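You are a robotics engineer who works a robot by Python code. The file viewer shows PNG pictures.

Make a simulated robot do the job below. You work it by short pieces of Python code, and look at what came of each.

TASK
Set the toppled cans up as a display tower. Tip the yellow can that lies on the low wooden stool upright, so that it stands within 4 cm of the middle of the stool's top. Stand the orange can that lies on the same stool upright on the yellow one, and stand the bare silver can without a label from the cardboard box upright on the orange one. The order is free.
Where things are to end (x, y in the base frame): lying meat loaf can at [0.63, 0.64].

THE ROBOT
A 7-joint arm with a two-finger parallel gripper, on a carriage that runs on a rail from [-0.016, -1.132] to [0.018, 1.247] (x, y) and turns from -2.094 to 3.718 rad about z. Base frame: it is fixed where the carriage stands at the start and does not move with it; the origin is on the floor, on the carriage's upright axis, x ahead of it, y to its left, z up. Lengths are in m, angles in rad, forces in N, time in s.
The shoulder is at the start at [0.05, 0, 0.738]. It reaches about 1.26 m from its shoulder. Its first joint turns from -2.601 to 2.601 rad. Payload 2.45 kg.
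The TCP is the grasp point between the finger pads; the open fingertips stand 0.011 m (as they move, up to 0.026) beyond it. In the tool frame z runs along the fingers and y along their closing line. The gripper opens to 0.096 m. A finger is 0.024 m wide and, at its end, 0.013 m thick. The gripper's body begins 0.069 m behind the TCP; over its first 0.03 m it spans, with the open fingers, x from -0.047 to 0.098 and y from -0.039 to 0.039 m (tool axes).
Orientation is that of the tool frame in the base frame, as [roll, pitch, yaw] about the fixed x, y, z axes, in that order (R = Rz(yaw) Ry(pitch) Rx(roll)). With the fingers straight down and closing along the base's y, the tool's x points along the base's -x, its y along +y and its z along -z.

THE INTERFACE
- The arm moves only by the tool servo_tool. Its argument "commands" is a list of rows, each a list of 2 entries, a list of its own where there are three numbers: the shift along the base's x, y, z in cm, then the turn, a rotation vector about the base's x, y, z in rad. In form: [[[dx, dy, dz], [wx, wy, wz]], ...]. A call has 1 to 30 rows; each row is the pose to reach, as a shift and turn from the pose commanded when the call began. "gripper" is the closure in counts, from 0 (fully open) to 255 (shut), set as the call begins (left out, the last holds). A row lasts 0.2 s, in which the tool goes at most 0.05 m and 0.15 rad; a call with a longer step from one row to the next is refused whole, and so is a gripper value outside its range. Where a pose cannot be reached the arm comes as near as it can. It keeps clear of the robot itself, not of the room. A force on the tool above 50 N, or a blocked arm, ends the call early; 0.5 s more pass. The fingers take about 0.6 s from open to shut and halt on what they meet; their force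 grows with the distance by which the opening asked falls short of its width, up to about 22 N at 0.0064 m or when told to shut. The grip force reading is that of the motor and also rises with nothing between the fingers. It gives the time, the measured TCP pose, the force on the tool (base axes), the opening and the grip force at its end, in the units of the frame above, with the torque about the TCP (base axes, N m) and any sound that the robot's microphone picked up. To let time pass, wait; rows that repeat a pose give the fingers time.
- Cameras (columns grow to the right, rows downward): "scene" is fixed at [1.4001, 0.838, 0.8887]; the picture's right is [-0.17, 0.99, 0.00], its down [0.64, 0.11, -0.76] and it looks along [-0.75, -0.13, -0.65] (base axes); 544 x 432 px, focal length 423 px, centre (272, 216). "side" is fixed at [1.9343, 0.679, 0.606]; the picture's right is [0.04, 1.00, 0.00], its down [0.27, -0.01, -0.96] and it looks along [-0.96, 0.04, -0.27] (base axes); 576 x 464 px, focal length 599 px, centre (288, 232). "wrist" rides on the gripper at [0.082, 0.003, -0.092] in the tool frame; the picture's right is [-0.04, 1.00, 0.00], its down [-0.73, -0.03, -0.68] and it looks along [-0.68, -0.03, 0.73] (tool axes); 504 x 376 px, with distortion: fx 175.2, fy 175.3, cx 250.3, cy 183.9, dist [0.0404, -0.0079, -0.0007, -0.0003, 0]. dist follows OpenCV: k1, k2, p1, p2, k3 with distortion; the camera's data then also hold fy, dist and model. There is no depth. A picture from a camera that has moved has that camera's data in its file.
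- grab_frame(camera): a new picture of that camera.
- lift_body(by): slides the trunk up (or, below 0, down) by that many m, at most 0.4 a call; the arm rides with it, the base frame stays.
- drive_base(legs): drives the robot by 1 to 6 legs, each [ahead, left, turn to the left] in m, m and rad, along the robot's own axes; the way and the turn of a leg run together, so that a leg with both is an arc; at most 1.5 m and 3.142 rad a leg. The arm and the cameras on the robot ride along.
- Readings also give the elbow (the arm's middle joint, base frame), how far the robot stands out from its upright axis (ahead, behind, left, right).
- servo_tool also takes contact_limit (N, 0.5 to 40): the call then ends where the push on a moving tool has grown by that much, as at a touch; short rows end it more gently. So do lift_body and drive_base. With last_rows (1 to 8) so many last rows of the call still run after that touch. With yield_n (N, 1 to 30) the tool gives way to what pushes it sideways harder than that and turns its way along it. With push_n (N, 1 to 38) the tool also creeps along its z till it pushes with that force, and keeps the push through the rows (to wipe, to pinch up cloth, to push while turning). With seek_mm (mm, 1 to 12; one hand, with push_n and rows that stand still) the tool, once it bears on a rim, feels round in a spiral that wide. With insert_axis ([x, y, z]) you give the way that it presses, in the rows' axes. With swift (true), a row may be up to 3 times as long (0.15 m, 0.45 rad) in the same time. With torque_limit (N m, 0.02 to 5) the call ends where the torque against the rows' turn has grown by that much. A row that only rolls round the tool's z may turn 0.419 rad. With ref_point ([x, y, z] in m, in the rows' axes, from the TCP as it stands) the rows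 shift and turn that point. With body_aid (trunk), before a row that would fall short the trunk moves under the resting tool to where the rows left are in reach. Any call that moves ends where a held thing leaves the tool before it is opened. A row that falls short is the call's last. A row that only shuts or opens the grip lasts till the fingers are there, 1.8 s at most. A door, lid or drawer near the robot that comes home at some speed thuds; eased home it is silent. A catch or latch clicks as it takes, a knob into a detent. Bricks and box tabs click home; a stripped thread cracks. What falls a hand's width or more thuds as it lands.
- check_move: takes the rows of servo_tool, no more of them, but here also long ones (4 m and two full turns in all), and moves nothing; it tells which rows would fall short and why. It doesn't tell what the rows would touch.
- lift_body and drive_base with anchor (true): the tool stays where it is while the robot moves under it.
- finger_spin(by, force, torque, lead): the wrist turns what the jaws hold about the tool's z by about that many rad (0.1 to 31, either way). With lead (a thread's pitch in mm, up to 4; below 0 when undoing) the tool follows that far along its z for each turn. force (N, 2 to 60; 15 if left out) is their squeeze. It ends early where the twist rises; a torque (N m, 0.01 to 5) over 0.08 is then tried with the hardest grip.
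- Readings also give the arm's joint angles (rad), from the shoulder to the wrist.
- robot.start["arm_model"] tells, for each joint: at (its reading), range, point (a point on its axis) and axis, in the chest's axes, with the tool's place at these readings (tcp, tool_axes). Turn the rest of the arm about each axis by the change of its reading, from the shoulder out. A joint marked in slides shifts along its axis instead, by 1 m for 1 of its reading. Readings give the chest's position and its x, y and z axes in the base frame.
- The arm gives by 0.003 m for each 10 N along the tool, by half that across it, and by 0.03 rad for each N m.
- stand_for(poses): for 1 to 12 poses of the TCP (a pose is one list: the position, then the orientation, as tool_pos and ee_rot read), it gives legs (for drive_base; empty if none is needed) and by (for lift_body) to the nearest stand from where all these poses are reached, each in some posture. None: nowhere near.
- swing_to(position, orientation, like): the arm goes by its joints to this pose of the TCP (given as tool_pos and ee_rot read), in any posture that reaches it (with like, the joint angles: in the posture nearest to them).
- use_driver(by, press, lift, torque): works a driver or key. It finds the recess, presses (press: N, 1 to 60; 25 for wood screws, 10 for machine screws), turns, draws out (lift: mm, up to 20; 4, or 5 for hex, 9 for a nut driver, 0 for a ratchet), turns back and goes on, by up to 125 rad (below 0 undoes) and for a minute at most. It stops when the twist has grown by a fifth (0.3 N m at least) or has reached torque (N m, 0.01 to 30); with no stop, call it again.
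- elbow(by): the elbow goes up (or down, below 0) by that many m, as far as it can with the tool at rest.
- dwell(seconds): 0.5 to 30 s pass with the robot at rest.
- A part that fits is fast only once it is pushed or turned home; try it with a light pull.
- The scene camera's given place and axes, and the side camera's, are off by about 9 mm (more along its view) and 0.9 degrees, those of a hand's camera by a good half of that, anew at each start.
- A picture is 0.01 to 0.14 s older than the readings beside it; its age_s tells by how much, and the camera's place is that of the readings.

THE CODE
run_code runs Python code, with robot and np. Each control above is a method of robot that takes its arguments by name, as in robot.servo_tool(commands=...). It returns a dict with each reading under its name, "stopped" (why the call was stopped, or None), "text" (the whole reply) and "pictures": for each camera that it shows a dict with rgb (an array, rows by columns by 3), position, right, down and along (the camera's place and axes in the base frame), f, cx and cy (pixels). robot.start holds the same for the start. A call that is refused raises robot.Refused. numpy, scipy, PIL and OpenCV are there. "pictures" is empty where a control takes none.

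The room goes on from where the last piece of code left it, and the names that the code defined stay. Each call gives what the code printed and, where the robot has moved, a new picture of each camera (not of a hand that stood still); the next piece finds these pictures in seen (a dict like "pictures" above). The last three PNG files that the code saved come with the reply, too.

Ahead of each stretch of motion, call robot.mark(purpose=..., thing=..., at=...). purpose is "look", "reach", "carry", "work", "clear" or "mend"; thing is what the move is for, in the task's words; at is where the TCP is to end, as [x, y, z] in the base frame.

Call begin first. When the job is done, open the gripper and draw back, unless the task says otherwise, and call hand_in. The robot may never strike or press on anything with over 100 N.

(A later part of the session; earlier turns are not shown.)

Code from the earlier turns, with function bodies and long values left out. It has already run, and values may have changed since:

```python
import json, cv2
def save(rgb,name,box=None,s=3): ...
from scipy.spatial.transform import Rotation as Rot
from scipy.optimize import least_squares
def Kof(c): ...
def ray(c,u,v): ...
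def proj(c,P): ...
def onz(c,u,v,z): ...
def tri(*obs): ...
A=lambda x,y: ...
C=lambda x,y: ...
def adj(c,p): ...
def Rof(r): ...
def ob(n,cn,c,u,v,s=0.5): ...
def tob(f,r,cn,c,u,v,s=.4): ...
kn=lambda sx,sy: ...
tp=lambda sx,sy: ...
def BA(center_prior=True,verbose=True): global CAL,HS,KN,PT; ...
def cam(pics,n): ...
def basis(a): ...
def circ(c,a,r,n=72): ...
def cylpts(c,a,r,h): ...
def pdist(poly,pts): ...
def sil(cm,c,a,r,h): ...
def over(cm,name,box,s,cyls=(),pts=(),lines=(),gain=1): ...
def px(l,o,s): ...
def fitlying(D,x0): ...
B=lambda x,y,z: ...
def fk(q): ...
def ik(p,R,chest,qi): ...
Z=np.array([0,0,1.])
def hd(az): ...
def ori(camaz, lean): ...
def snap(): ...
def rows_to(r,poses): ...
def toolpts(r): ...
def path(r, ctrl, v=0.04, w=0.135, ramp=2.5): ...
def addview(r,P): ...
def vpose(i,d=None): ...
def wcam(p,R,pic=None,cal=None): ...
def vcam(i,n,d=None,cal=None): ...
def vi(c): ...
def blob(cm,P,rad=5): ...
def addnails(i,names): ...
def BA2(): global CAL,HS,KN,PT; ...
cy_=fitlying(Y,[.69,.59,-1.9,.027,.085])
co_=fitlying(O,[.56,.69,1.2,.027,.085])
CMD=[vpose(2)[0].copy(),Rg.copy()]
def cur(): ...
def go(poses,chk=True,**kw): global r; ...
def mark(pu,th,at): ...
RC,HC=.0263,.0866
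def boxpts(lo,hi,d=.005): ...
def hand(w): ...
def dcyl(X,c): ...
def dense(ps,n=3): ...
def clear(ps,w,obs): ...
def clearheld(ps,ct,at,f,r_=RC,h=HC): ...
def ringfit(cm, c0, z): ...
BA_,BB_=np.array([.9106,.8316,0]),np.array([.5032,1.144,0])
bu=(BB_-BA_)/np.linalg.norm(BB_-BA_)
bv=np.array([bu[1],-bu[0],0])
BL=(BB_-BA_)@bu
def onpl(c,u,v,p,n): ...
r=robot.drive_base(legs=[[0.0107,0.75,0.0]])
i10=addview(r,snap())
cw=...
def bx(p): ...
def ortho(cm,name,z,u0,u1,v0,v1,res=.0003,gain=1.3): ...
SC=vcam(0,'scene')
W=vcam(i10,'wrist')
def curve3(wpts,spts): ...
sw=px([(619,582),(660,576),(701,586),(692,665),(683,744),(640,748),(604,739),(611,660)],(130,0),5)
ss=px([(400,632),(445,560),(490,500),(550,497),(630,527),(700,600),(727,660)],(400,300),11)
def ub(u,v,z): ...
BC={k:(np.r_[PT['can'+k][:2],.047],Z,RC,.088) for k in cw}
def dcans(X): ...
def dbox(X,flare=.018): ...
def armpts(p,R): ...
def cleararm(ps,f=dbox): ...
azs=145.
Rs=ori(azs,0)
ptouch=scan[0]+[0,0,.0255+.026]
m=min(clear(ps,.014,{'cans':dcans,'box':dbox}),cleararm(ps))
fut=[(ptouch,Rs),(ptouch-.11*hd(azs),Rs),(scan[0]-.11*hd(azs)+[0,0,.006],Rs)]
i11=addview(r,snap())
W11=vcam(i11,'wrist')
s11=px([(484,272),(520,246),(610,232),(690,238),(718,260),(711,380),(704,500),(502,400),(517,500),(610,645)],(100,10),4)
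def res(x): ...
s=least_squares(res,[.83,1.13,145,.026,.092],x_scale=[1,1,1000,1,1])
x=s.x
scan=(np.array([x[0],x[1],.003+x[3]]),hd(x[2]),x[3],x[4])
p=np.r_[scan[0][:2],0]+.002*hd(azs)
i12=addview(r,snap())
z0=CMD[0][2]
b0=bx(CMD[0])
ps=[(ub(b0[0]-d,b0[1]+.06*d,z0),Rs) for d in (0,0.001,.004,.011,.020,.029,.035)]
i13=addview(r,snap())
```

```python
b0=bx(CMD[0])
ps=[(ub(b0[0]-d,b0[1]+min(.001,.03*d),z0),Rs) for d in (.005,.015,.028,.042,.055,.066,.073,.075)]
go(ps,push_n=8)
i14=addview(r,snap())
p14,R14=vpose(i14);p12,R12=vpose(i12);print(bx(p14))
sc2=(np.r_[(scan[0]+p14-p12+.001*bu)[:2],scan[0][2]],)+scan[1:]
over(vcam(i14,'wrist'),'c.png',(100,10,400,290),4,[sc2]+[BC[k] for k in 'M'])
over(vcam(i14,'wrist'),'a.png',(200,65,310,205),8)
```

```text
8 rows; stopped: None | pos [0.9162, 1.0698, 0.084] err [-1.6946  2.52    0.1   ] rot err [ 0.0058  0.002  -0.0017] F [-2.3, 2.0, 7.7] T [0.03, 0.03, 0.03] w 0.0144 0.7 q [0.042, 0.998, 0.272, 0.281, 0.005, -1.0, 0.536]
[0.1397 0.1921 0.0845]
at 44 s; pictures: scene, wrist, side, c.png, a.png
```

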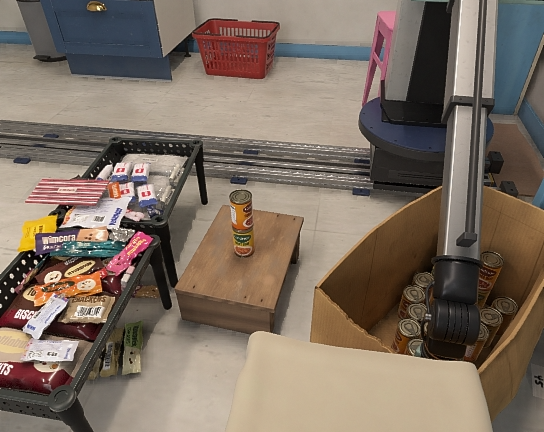

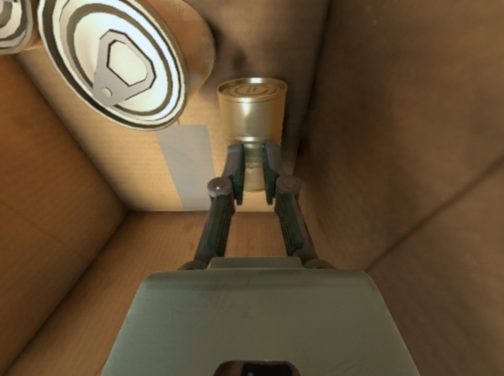

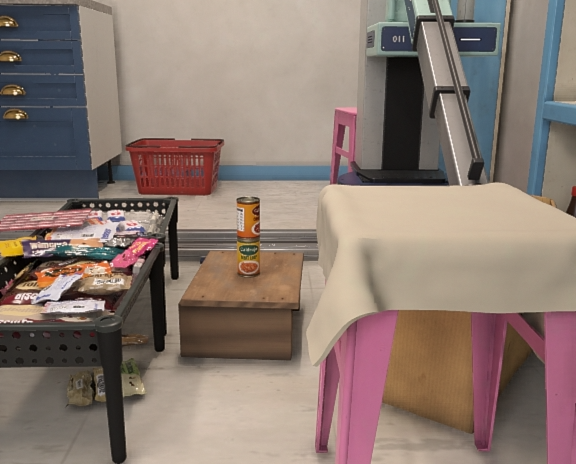

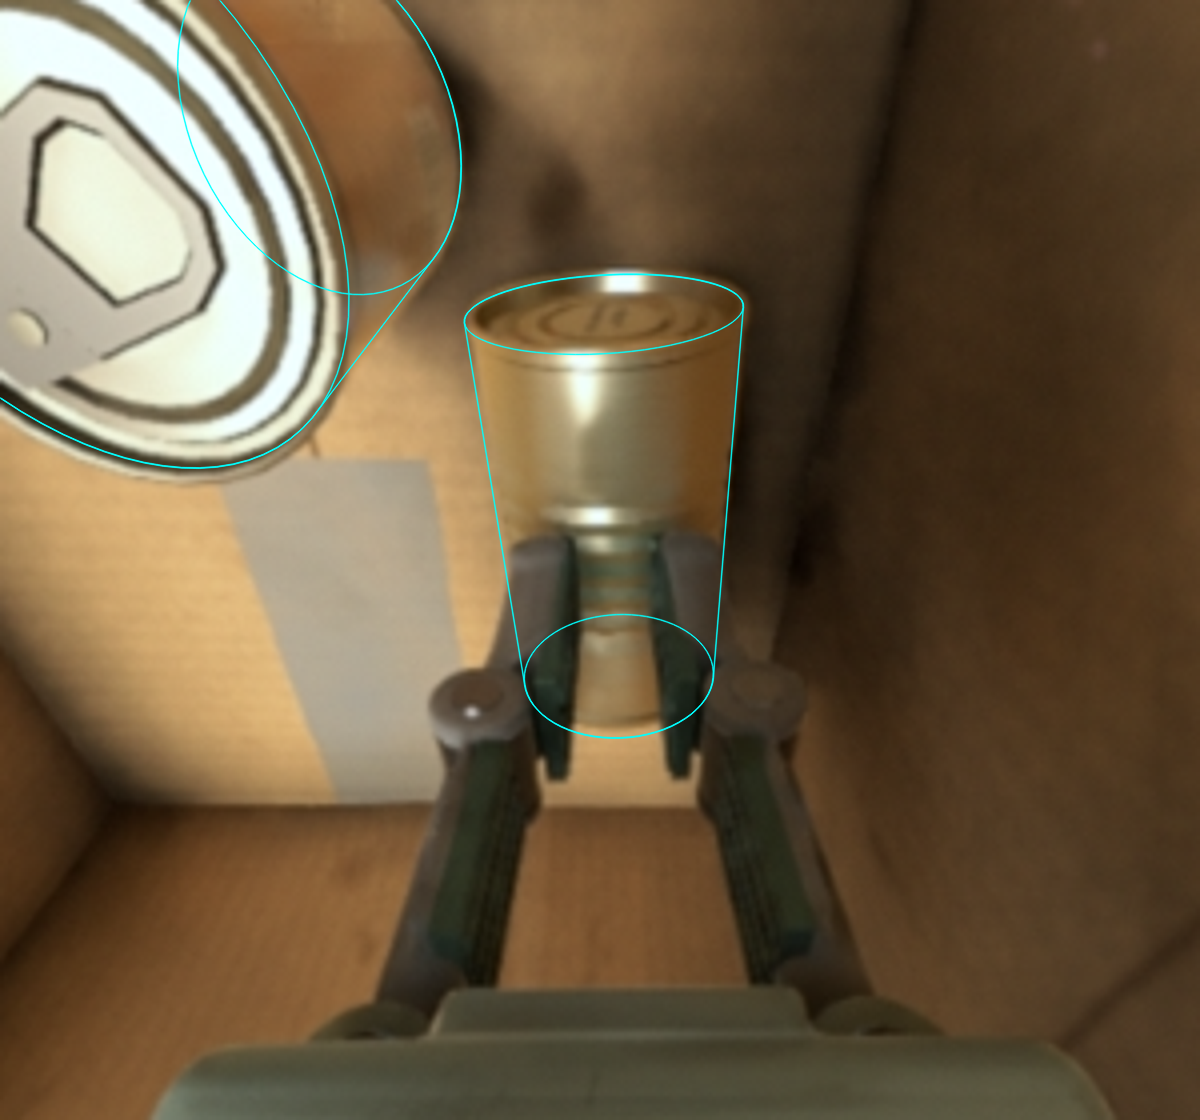

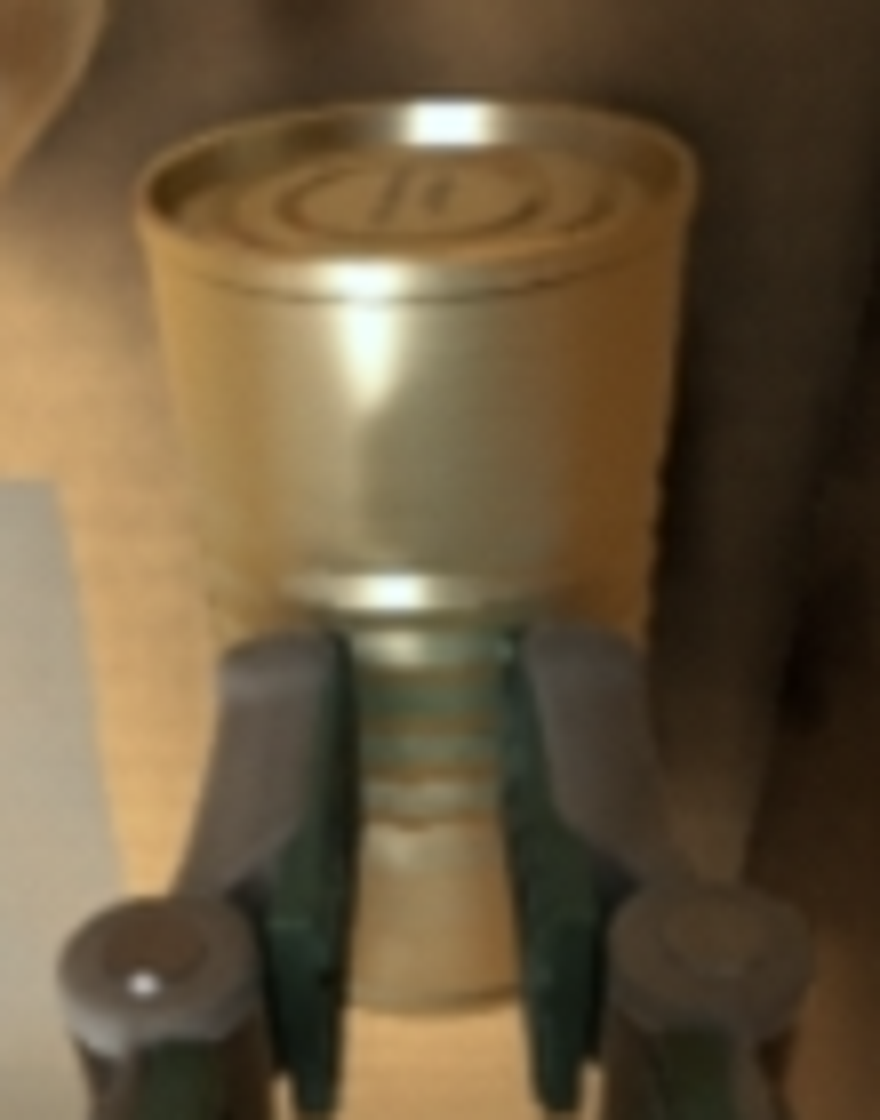

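```python
def lidview(cams,c,a,n=300,R_=.03):
    a,e,f=basis(a);t=np.linspace(-R_,R_,n);X=c+(t[None,:,None]*e+t[:,None,None]*f).reshape(-1,3);o=[]
    for cm in cams:
        q=(proj(cm,X)-.5).astype(np.float32).reshape(n,n,2);o.append(cv2.remap(np.asarray(cm['rgb']).astype(np.float32),q[...,0],q[...,1],cv2.INTER_CUBIC))
    g=np.mean(o,0).mean(2);m=np.median(g[n//3:2*n//3,n//3:2*n//3]);return np.clip(128+(g/m-1)*300,0,255).astype(np.uint8)
yb=cy_[0]-cy_[1]*(HC/2-.003);ot=co_[0]+co_[1]*(HC/2-.003)
rows_=[np.hstack([lidview([vcam(i,n) for i in (0,1,2)],yb,-cy_[1]),lidview([vcam(i,n) for i in (0,1,2,3)],ot,co_[1])]) for n in ('scene','side')]
ex=np.vstack([lidview([vcam(i14,'wrist')],sc2[0]+sc2[1]*(.0456-.003),sc2[1]),lidview([vcam(0,'wrist')],cy_[0]+cy_[1]*(HC/2-.003),cy_[1])])
save(np.hstack([np.vstack(rows_),ex]),'a.png',None,1.4)
```

```text
at 44 s; pictures: a.png
```

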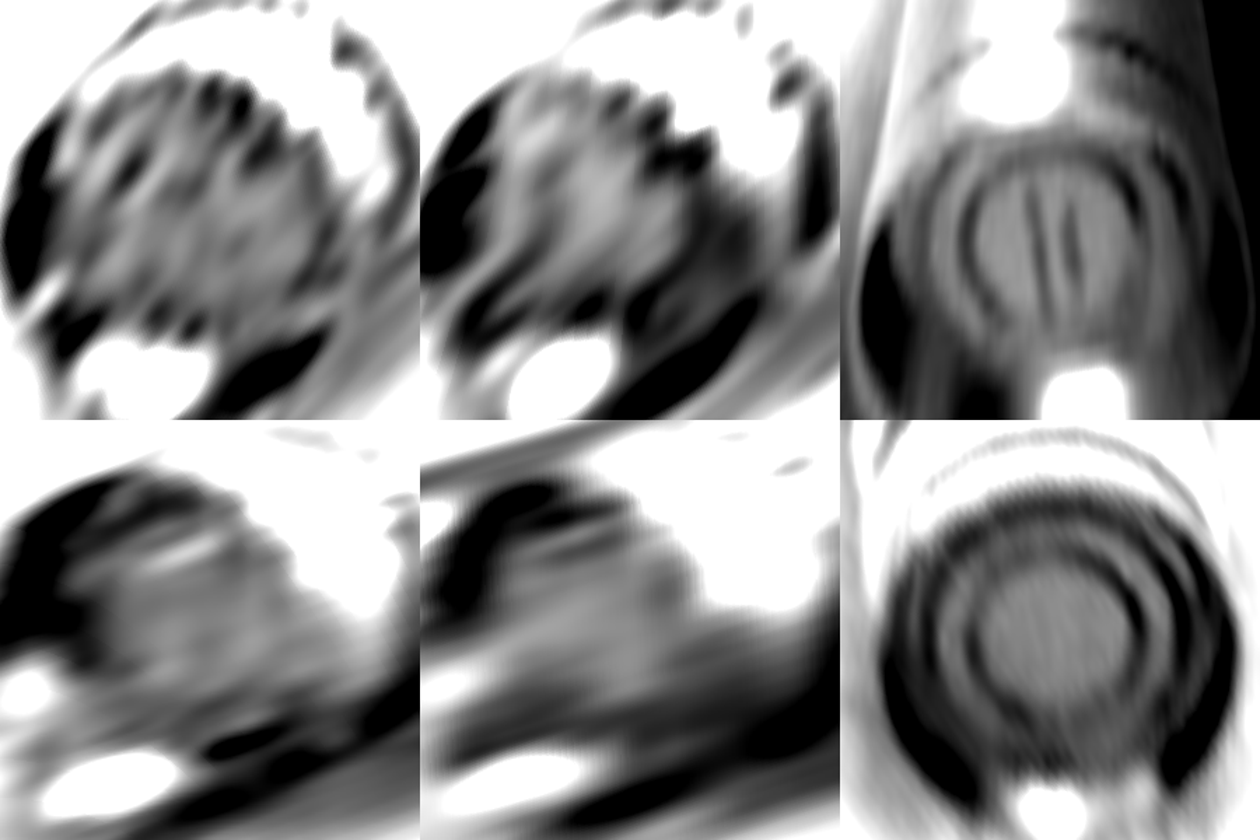

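```python
CMD[0]=np.r_[(p14-.0012*bu)[:2],.082]
sc2=(np.r_[(sc2[0]+.0005*bu)[:2],.0312],hd(145.),.0264,.089)
Rt=Rot.from_rotvec(hd(145.)*np.radians(5)).as_matrix()@Rs
if (-Rt[:,2])@bv>0: Rt=Rot.from_rotvec(-hd(145.)*np.radians(5)).as_matrix()@Rs
pgs=sc2[0]-.007*Rt[:,2]
print(robot.check_move(commands=rows_to(cur(),[(pgs,Rt)]))['text'])
mark("reach","bare silver can",pgs)
go([(sc2[0]-.056*Rt[:,2]+.002*bv,Rt)],gripper=91)
i15=addview(r,snap())
over(vcam(i15,'wrist'),'c.png',(100,10,400,290),4,[sc2]+[BC[k] for k in 'M'])
p,R=vpose(i15);print(R.T@(sc2[0]-p))
ps=[(sc2[0]-d*Rt[:,2],Rt) for d in (.048,.034,.02,.011,.007)]
clear(ps,.062,{'cans':dcans,'wall':lambda X:.2455+.018*X[:,2]/.32-bx(X)[:,1],'silver':lambda X:dcyl(X,sc2),'floor':lambda X:X[:,2]-.005});cleararm(ps)
```

```text
every row is in reach
1 rows; stopped: None | pos [0.9153, 1.0658, 0.0861] err [-0.265  -0.3513 -0.8869] rot err [ 0.0018 -0.0049  0.0003] F [0.6, -1.5, -0.1] T [0.0, 0.0, -0.03] w 0.0621 0.1 q [0.065, 0.995, 0.267, 0.276, 0.094, -0.949, 0.461]
[ 0.001  -0.0016  0.0551]
cans [30 30 29 22 19]
wall [13 11  9  8  8]
silver [13  7  5  5  5]
floor [47 33 19 10  6]
arm [48 46 43 39 37]
at 45 s; pictures: scene, wrist, side, c.png
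```

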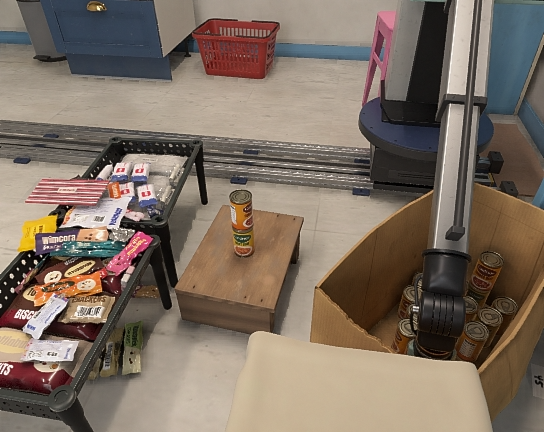

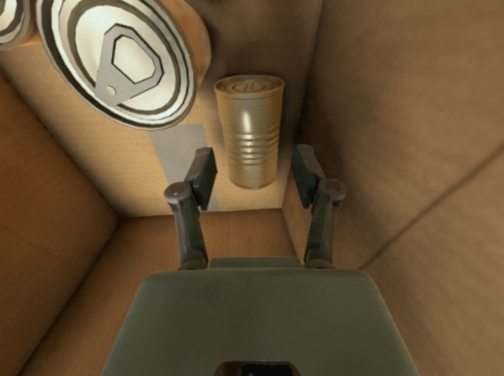

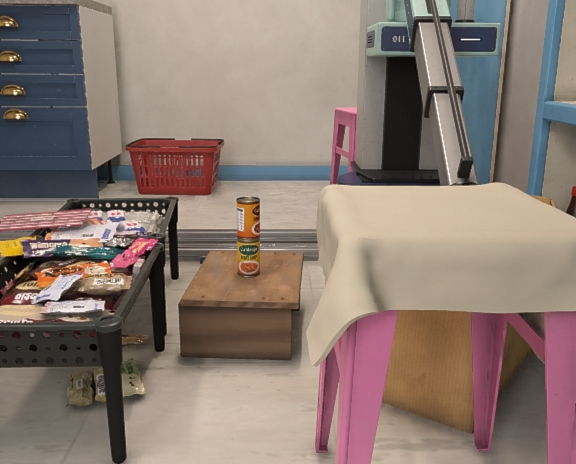

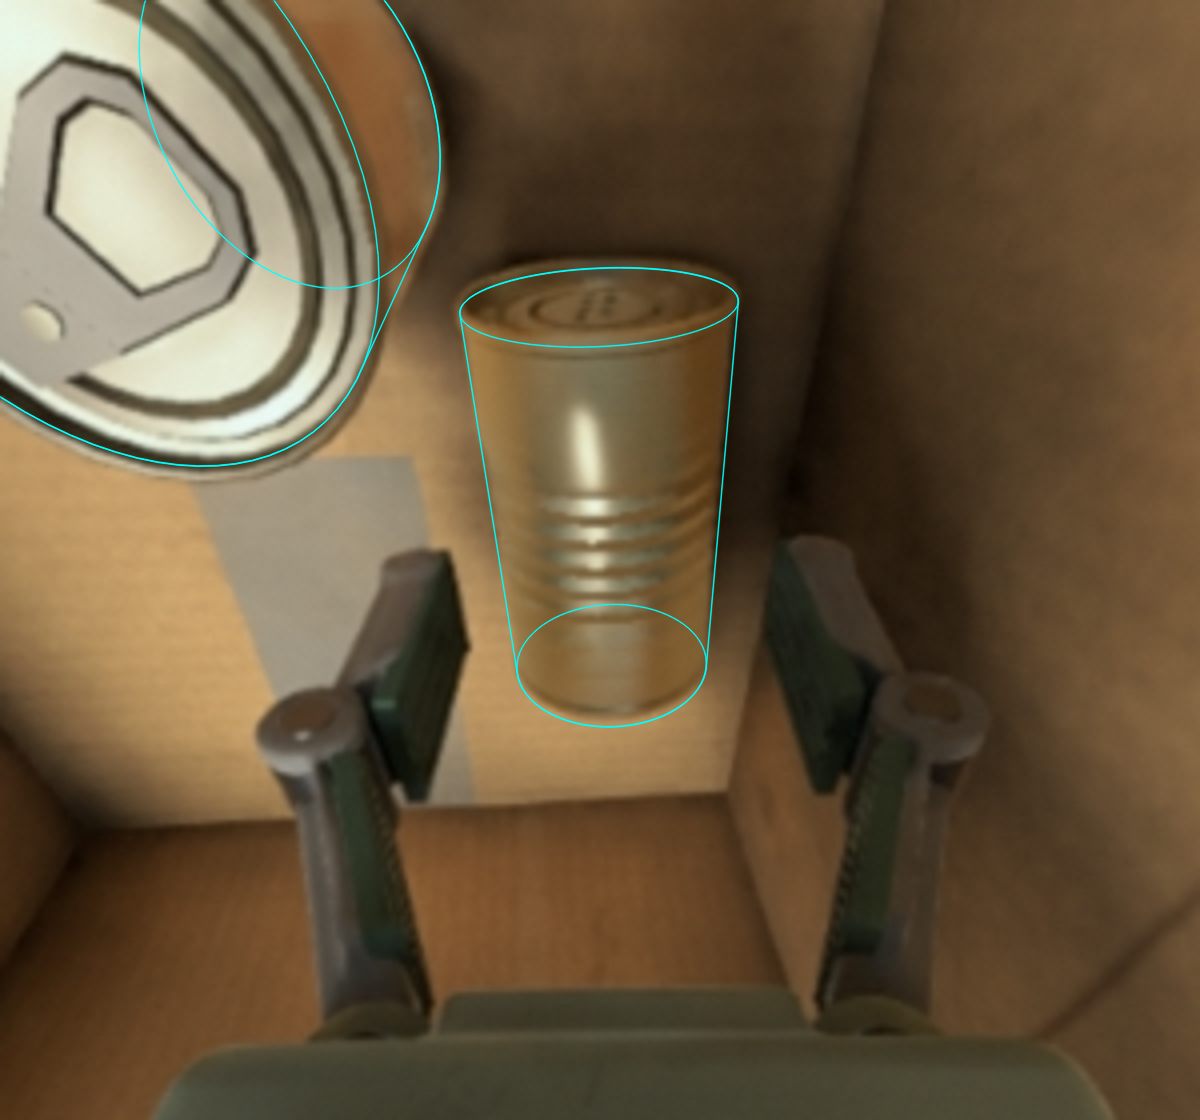

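```python
sc2=(sc2[0]+.0015*hd(145),)+sc2[1:]
ps=[(sc2[0]-d*Rt[:,2],Rt) for d in (.048,.034,.02,.011,.007)]
go(ps,contact_limit=8)
if not r['stopped']: go([tuple(CMD)],gripper=255)
i16=addview(r,snap())
over(vcam(i16,'wrist'),'c.png',(170,80,340,250),6,[sc2],gain=1.3)
```

```text
5 rows; stopped: None | pos [0.9143, 1.0695, 0.0373] err [-1.2688  0.5772 -0.8734] rot err [-0.0004 -0.0046 -0.0017] F [0.6, 0.7, 0.9] T [0.02, 0.02, -0.01] w 0.0621 0.0 q [0.061, 0.953, 0.281, 0.29, 0.098, -0.908, 0.461]
1 rows; stopped: None | pos [0.914, 1.0693, 0.0373] err [-1.5688  0.3772 -0.8734] rot err [-0.0006 -0.0032 -0.0007] F [-0.3, 0.2, 0.0] T [0.0, 0.02, 0.0] w 0.0519 21.9 q [0.061, 0.953, 0.281, 0.29, 0.096, -0.908, 0.463]
at 48 s; pictures: scene, wrist, side, c.png
```

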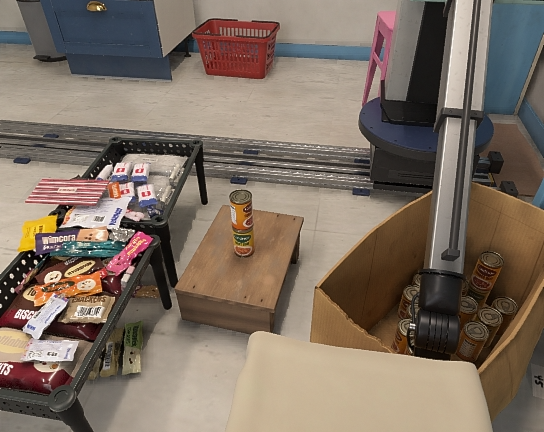

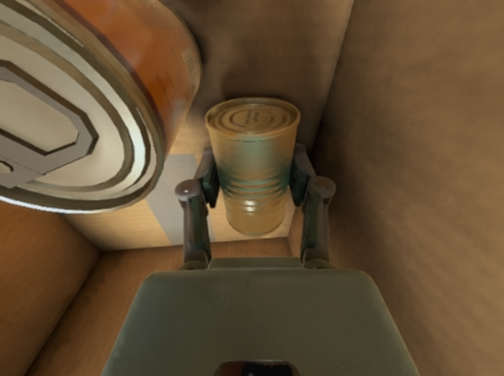

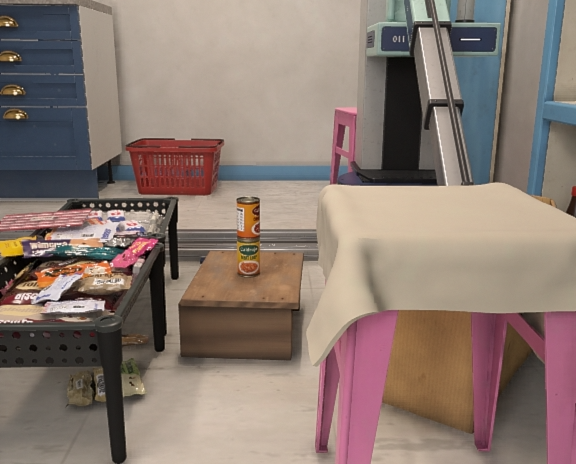

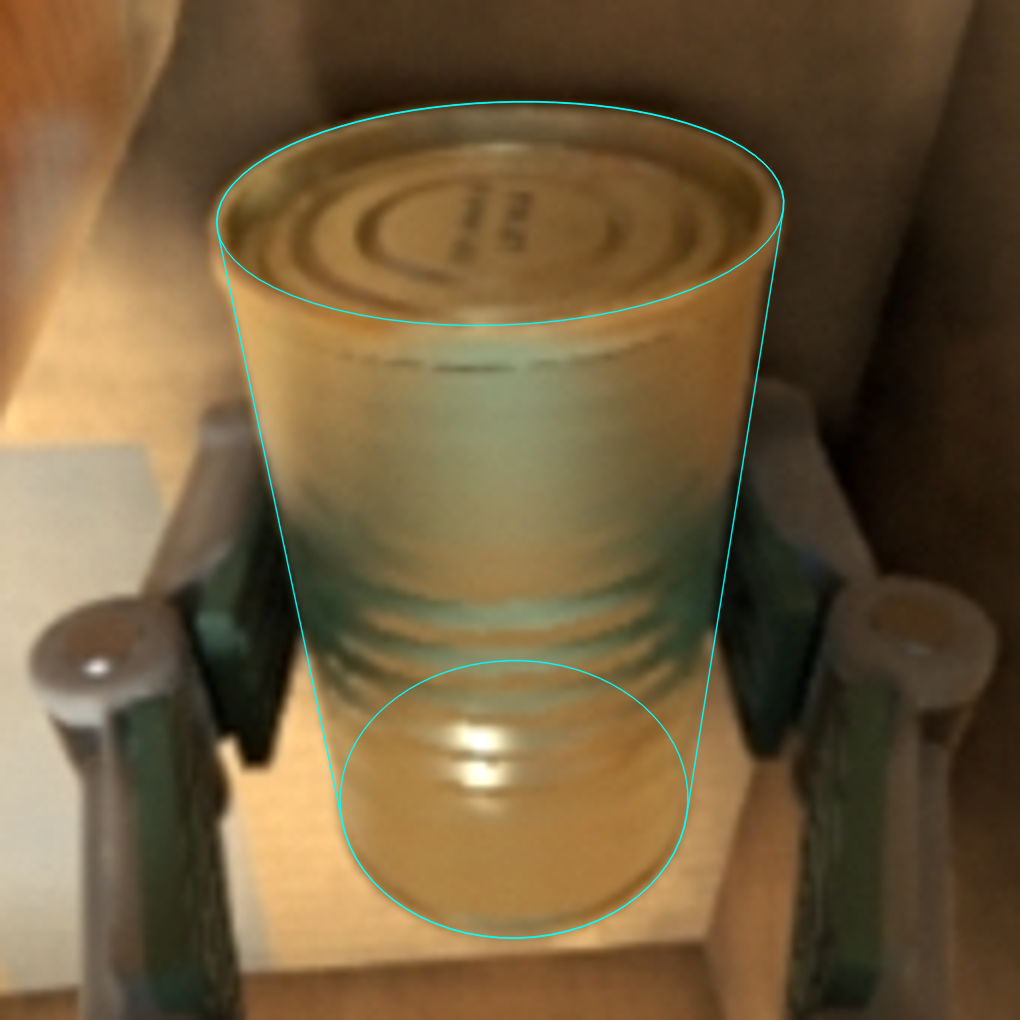

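```python
p,R=vpose(i16);ct=R.T@(sc2[0]-p);print(ct,R.T@sc2[1]);ct[1]=0;at=np.array([-1.,0,0]);HSV=.0885
CMD[0]=p.copy()
TC=np.array([.6392,.6395,0]);ztop=.1395+2*HC+.0003;tower=(TC+[0,0,.1395+HC],Z,RC,2*HC)
azp=100;Rp=ori(azp,90);pp=TC+[0,0,ztop+HSV/2]-Rp@ct
ps=path(cur(),[(p+[0,0,.13],Rt),(ub(.17,.14,.30),ori(143,2)),(ub(.18,.09,.47),ori(135,15)),(np.array([.70,.76,.44]),ori(108,75)),(pp+[0,0,.055],Rp),(pp+[0,0,.012],Rp)],v=.043,w=.135)
print(len(ps),pp)
clear(ps,.052,{'cans':dcans,'box':dbox,'tower':lambda X:dcyl(X,tower)});cleararm(ps)
for f in (dcans,dbox,lambda X:dcyl(X,tower)): clearheld(ps,ct,at,f,.0265,HSV)
CA=np.array(r['chest axes']).T;q=np.array(r['joint angles'])
for a,b in ps:
    q=ik(CA.T@(a-r['chest position']),CA.T@b,np.zeros(3),q);print(a,q)
print(robot.check_move(commands=rows_to(cur(),ps))['text'])
```

```text
[-0.0005  0.0004  0.0059] [ 1.      0.0004 -0.0035]
24 [0.6382 0.6453 0.3567]
cans [ 20  28  29  33  65 103 143 182 222 262 297 322 336 325 313 305 302 302 306 293 289 282 273 268]
box [ 8 10 13 19 27 39 54 70 83 84 78 76 77 81 77 76 57 54 63 80 79 80 85 86]
tower [400 400 399 400 402 405 394 384 377 369 349 323 297 270 242 212 183 154 126 105  94  73  52  44]
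arm [ 43  45  52  67  85 115 150 187 218 248 266 267 258 243 224 201 176 148 121 102 101 111 115 114]
held [ 10   9   8  23  58  96 135 173 212 250 284 305 316 322 329 338 348 362 378 397 420 441 448 444]
held [ 23  25  28  34  43  55  72  89 102 102  91  76  62  55  54  58  71  93 122 158 198 237 265 273]
held [467 461 455 449 441 427 412 398 388 380 362 338 313 286 256 224 189 153 116  82  62  43  21  12]
[0.9149 1.0689 0.0506] [ 0.0611  0.9661  0.282   0.282   0.0947 -0.9249  0.4623]
[0.9141 1.0686 0.0811] [ 0.0612  0.9906  0.2732  0.2732  0.0914 -0.9495  0.4665]
[0.9114 1.0675 0.1234] [ 0.0616  1.0253  0.2608  0.2608  0.0835 -0.9845  0.4747]
[0.906  1.0652 0.1654] [ 0.0625  1.0604  0.2481  0.2481  0.0707 -1.0203  0.4863]
[0.897  1.0614 0.2067] [ 0.064   1.095   0.2347  0.2347  0.0512 -1.0565  0.5021]
[0.8829 1.0554 0.2462] [ 0.0664  1.1276  0.2201  0.2201  0.0223 -1.0913  0.5236]
[0.8689 1.0483 0.2856] [ 0.0691  1.161   0.2051  0.2051 -0.01   -1.1156  0.5515]
[0.8567 1.0409 0.3255] [ 0.0717  1.1965  0.1901  0.1901 -0.0436 -1.1292  0.585 ]
[0.8462 1.0331 0.3659] [ 0.074   1.2341  0.1754  0.1754 -0.0793 -1.1344  0.624 ]
[0.8359 1.023  0.4056] [ 0.0769  1.2718  0.1606  0.1606 -0.125  -1.1282  0.6721]
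[0.8205 0.9999 0.4359] [ 0.0857  1.2925  0.144   0.144  -0.2231 -1.0833  0.7535]
[0.8049 0.9722 0.4502] [ 0.0973  1.2896  0.1308  0.1308 -0.3479 -1.0203  0.853 ]
[0.79   0.944  0.4561] [ 0.1101  1.2719  0.1209  0.1209 -0.4902 -0.9561  0.9704]
[0.7756 0.9156 0.4572] [ 0.1247  1.2441  0.1136  0.1136 -0.6514 -0.8986  1.11  ]
[0.7616 0.887  0.4551] [ 0.1419  1.2086  0.1091  0.1091 -0.8319 -0.8545  1.2726]
[0.7474 0.8578 0.4515] [ 0.1628  1.1686  0.107   0.107  -1.0268 -0.8304  1.453 ]
[0.7326 0.8276 0.4476] [ 0.1892  1.1269  0.1072  0.1072 -1.2267 -0.8302  1.6403]
[0.7168 0.7956 0.443 ] [ 0.2226  1.0844  0.1097  0.1097 -1.4213 -0.8536  1.8232]
[0.6993 0.7608 0.4375] [ 0.265   1.0423  0.1148  0.1148 -1.6026 -0.8975  1.9919]
[0.6802 0.7237 0.4306] [ 0.3168  1.0036  0.1221  0.1221 -1.7582 -0.953   2.1311]
[0.6608 0.6872 0.4212] [ 0.3728  0.9714  0.1306  0.1306 -1.8745 -1.0027  2.2243]
[0.6436 0.6555 0.3998] [ 0.4236  0.9333  0.1429  0.1429 -1.9705 -1.0529  2.3066]
[0.6385 0.6459 0.3772] [ 0.4391  0.9058  0.1518  0.1518 -2.0056 -1.0761  2.347 ]
[0.6382 0.6453 0.3687] [ 0.4401  0.8969  0.1545  0.1545 -2.0112 -1.0806  2.3568]
every row is in reach
at 48 s; pictures: scene, wrist, side
```

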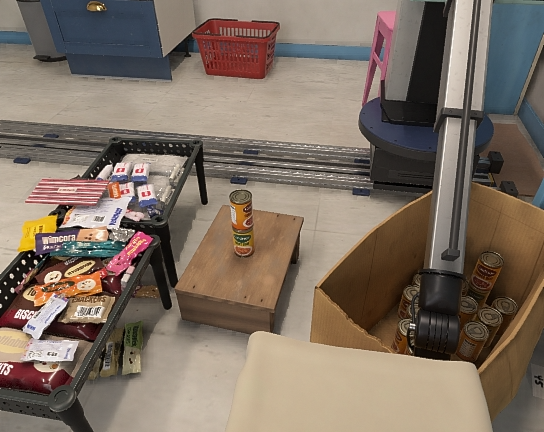

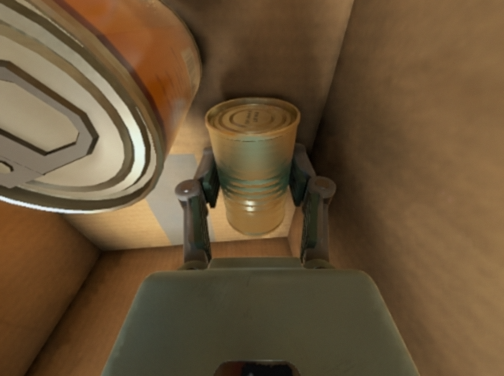

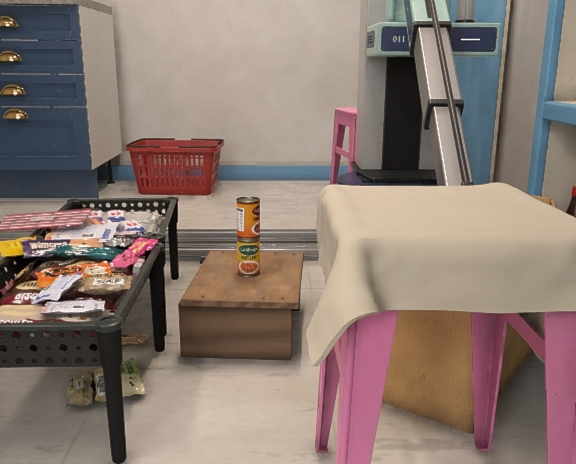

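```python
ps=path(cur(),[(p+[0,0,.13],Rt),(ub(.17,.14,.30),ori(143,2)),(ub(.18,.09,.47),ori(135,15)),(np.array([.70,.76,.44]),ori(108,75)),(pp+[0,0,.055],Rp),(pp+[0,0,.012],Rp)],v=.04,w=.13,ramp=3.5)
assert len(ps)<=30
mark("carry","bare silver can",pp);go(ps)
i17=addview(r,snap());p,R=vpose(i17);held=(p+R@ct,R@at,.0265,HSV)
over(vcam(i17,'wrist'),'c.png',(160,0,350,250),4.5,[held,(TC+[0,0,ztop-.02],Z,RC,.04)],gain=1.2)
over(vcam(i17,'scene'),'a.png',(200,135,300,265),8,[held,tower])
over(vcam(i17,'side'),'b.png',(205,140,305,285),8,[held,tower])
```

```text
27 rows; stopped: None | pos [0.6366, 0.6438, 0.3689] err [-1.5751 -1.5127  0.1588] rot err [ 0.0017  0.0004 -0.0029] F [-0.8, -0.1, -2.0] T [-0.04, 0.03, -0.01] w 0.0519 22.1 q [0.442, 0.897, 0.15, 0.157, -2.011, -1.079, 2.356]
at 54 s; pictures: scene, wrist, side, c.png, a.png, b.png
```

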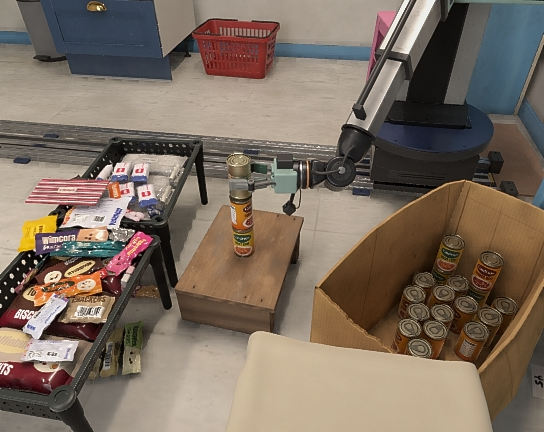

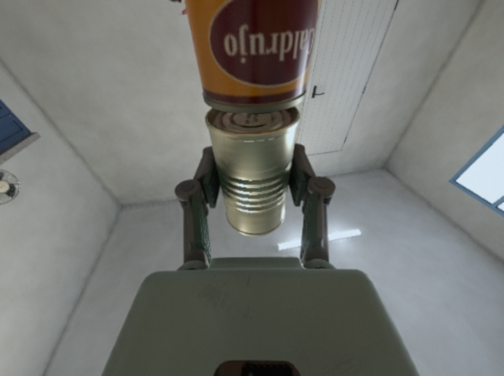

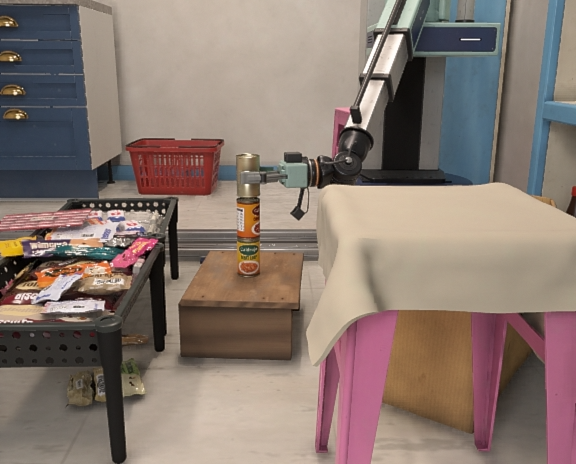

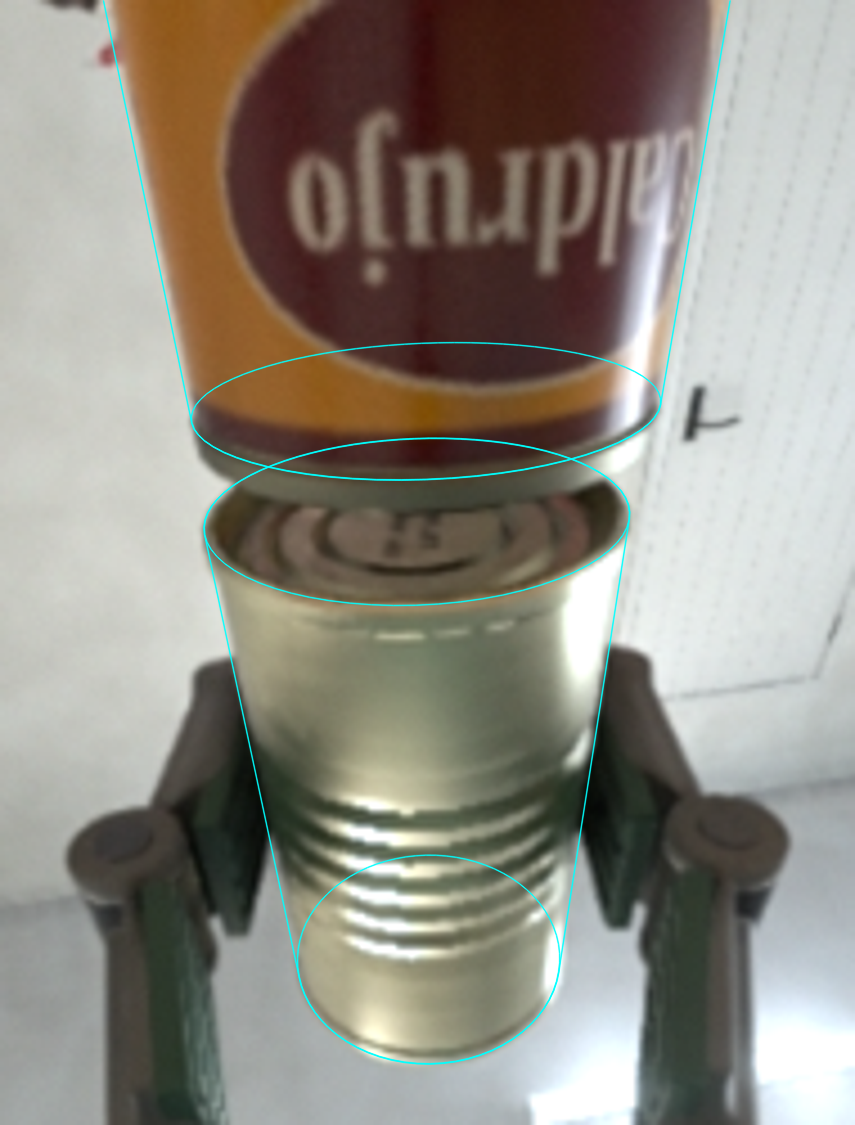

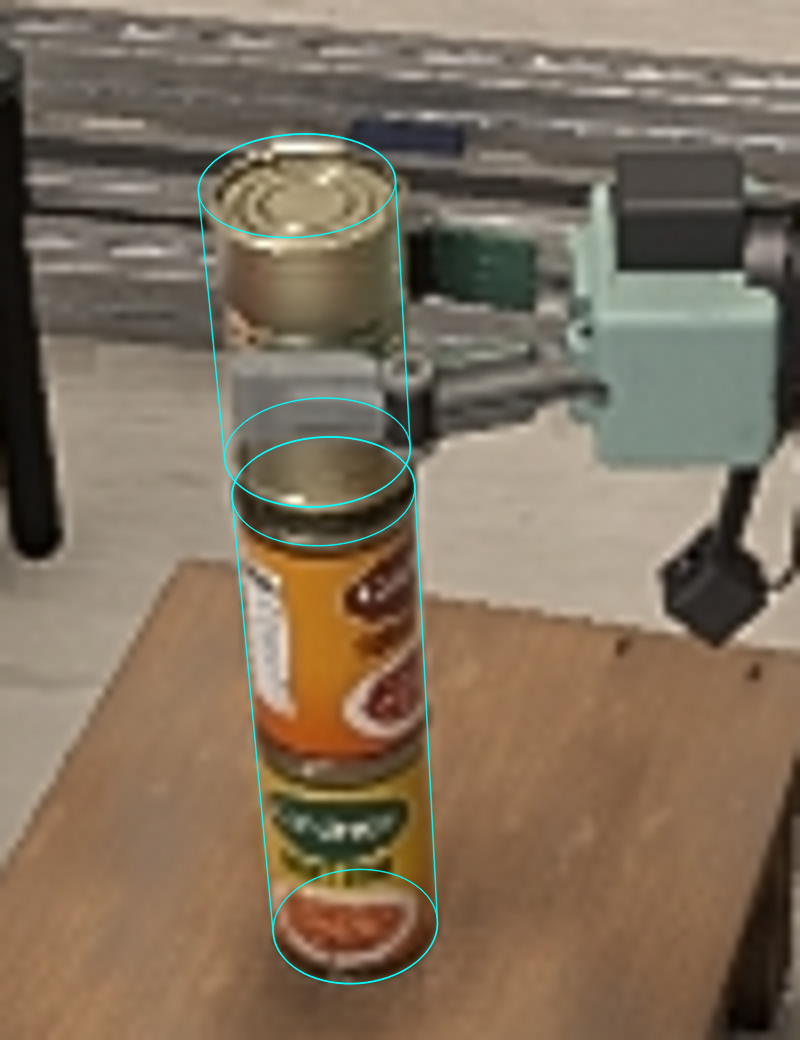

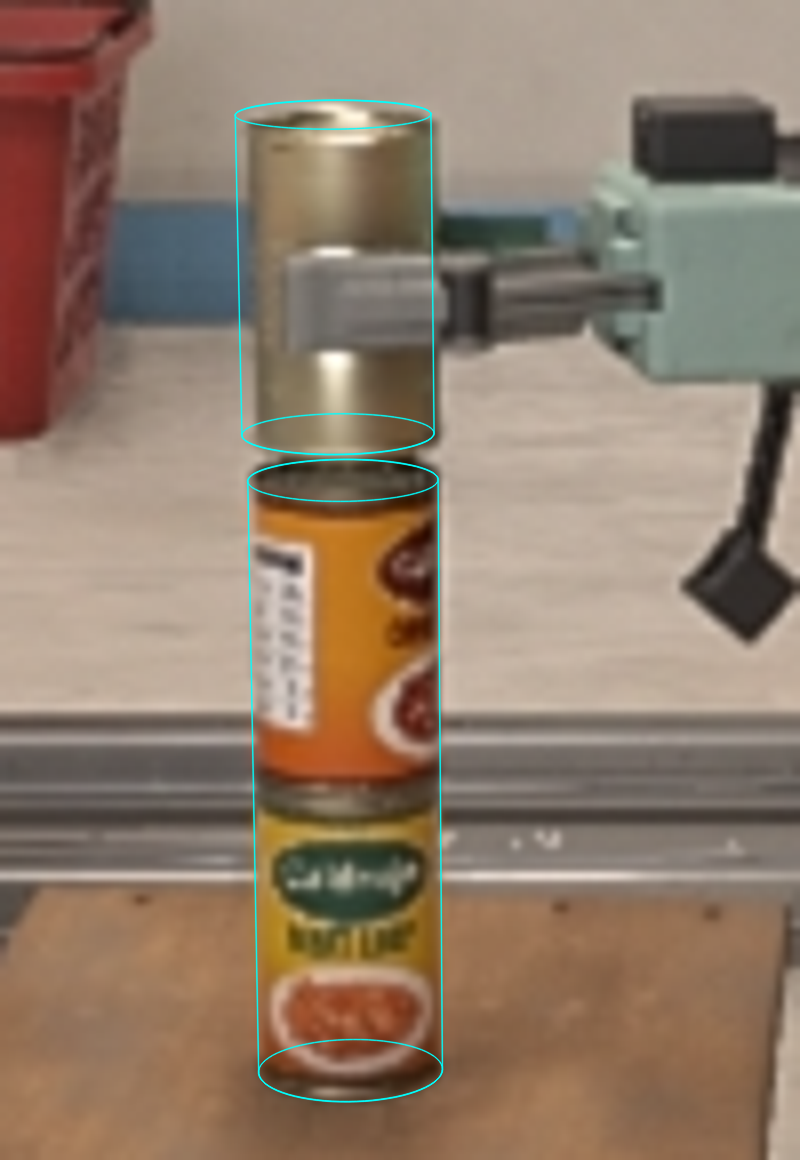

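```python
W17=vcam(i17,'wrist')
oe=px([(110,10),(150,200),(192,410),(200,462),(240,492),(400,513),(560,490),(640,452),(660,400),(690,200),(724,10)],(160,0),4.5)
s=least_squares(lambda x:pdist(sil(W17,x-[0,0,.025],Z,RC,.05),oe),TC+[0,0,ztop]);off=s.x-(held[0]-held[1]*HSV/2);print(off,s.fun.std())
a=ringfit(vcam(i17,'scene'),TC,held[0][2]+HSV/2-.0035);b=ringfit(vcam(i16,'scene'),TC,ztop-.002);print(a,b)
assert np.abs(off[:2]).max()<.004
p=CMD[0]+[off[0],(off[1]+b[2]-a[2])/2,0];g=-off[2]
go([(p-[0,0,d],Rp) for d in (.003,g-.004,g-.002,g-.001,g,g+.001,g+.002,g+.003,g+.004)],contact_limit=3.5)
CMD[:]=[np.r_[p[:2],r['tool_pos'][2]],Rp]
i18=addview(r,snap())
over(vcam(i18,'wrist'),'c.png',(160,0,350,250),4.5,gain=1.2)
over(vcam(i18,'side'),'b.png',(205,140,305,285),8)
```

```text
[ 0.0013 -0.     -0.0091] 0.5274957971372711
[13.905   0.6427  0.6415] [9.7962 0.6387 0.64  ]
code35:8: UserWarning: Gimbal lock detected. Setting third angle to zero since it is not possible to uniquely determine all angles.
  go([(p-[0,0,d],Rp) for d in (.003,g-.004,g-.002,g-.001,g,g+.001,g+.002,g+.003,g+.004)],contact_limit=3.5)
9 rows; stopped: stopped in row 8: the force on the tool changed by as much as was asked; the commanded pose now lies on the row's line, as far along as the tool got | pos [0.638, 0.6433, 0.3603] err [-1.4256 -1.2617  4.6629] rot err [-0.0014 -0.0024 -0.0007] F [0.6, 0.5, 0.0] T [-0.05, -0.02, 0.0] w 0.0519 21.8 q [0.442, 0.888, 0.154, 0.161, -2.018, -1.086, 2.368]
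time: 56.3
tool_pos: [0.638, 0.6433, 0.3603]
ee_rot: [0.885, 1.568, -0.512]
force: [0.6, 0.5, 0.0]
torque: [-0.05, -0.02, 0.0]
width: 0.0519
grip_force: 21.8
joint angles: [0.442, 0.888, 0.154, 0.161, -2.018, -1.086, 2.368]
elbow: [0.5323, 0.8936, 0.4256]
joints allow a turn about the tool's z of: [0.524, -5.236]
trunk travel left (down, up): [-0.354, 0.356]
robot x, y, heading: [0.0133, 1.1306, -0.032]
stands out: [0.681, 0.267, 0.331, 2.477]
chest position: [0.0153, 1.1335, 0.8486]
chest axes: [[0.9995, -0.0319, 0.0], [0.0319, 0.9995, 0.0], [0.0, 0.0, 1.0]]
stopped in row 8: the force on the tool changed by as much as was asked; the commanded pose now lies on the row's line, as far along as the tool got
at 56 s; pictures: scene, wrist, side, c.png, b.png
```

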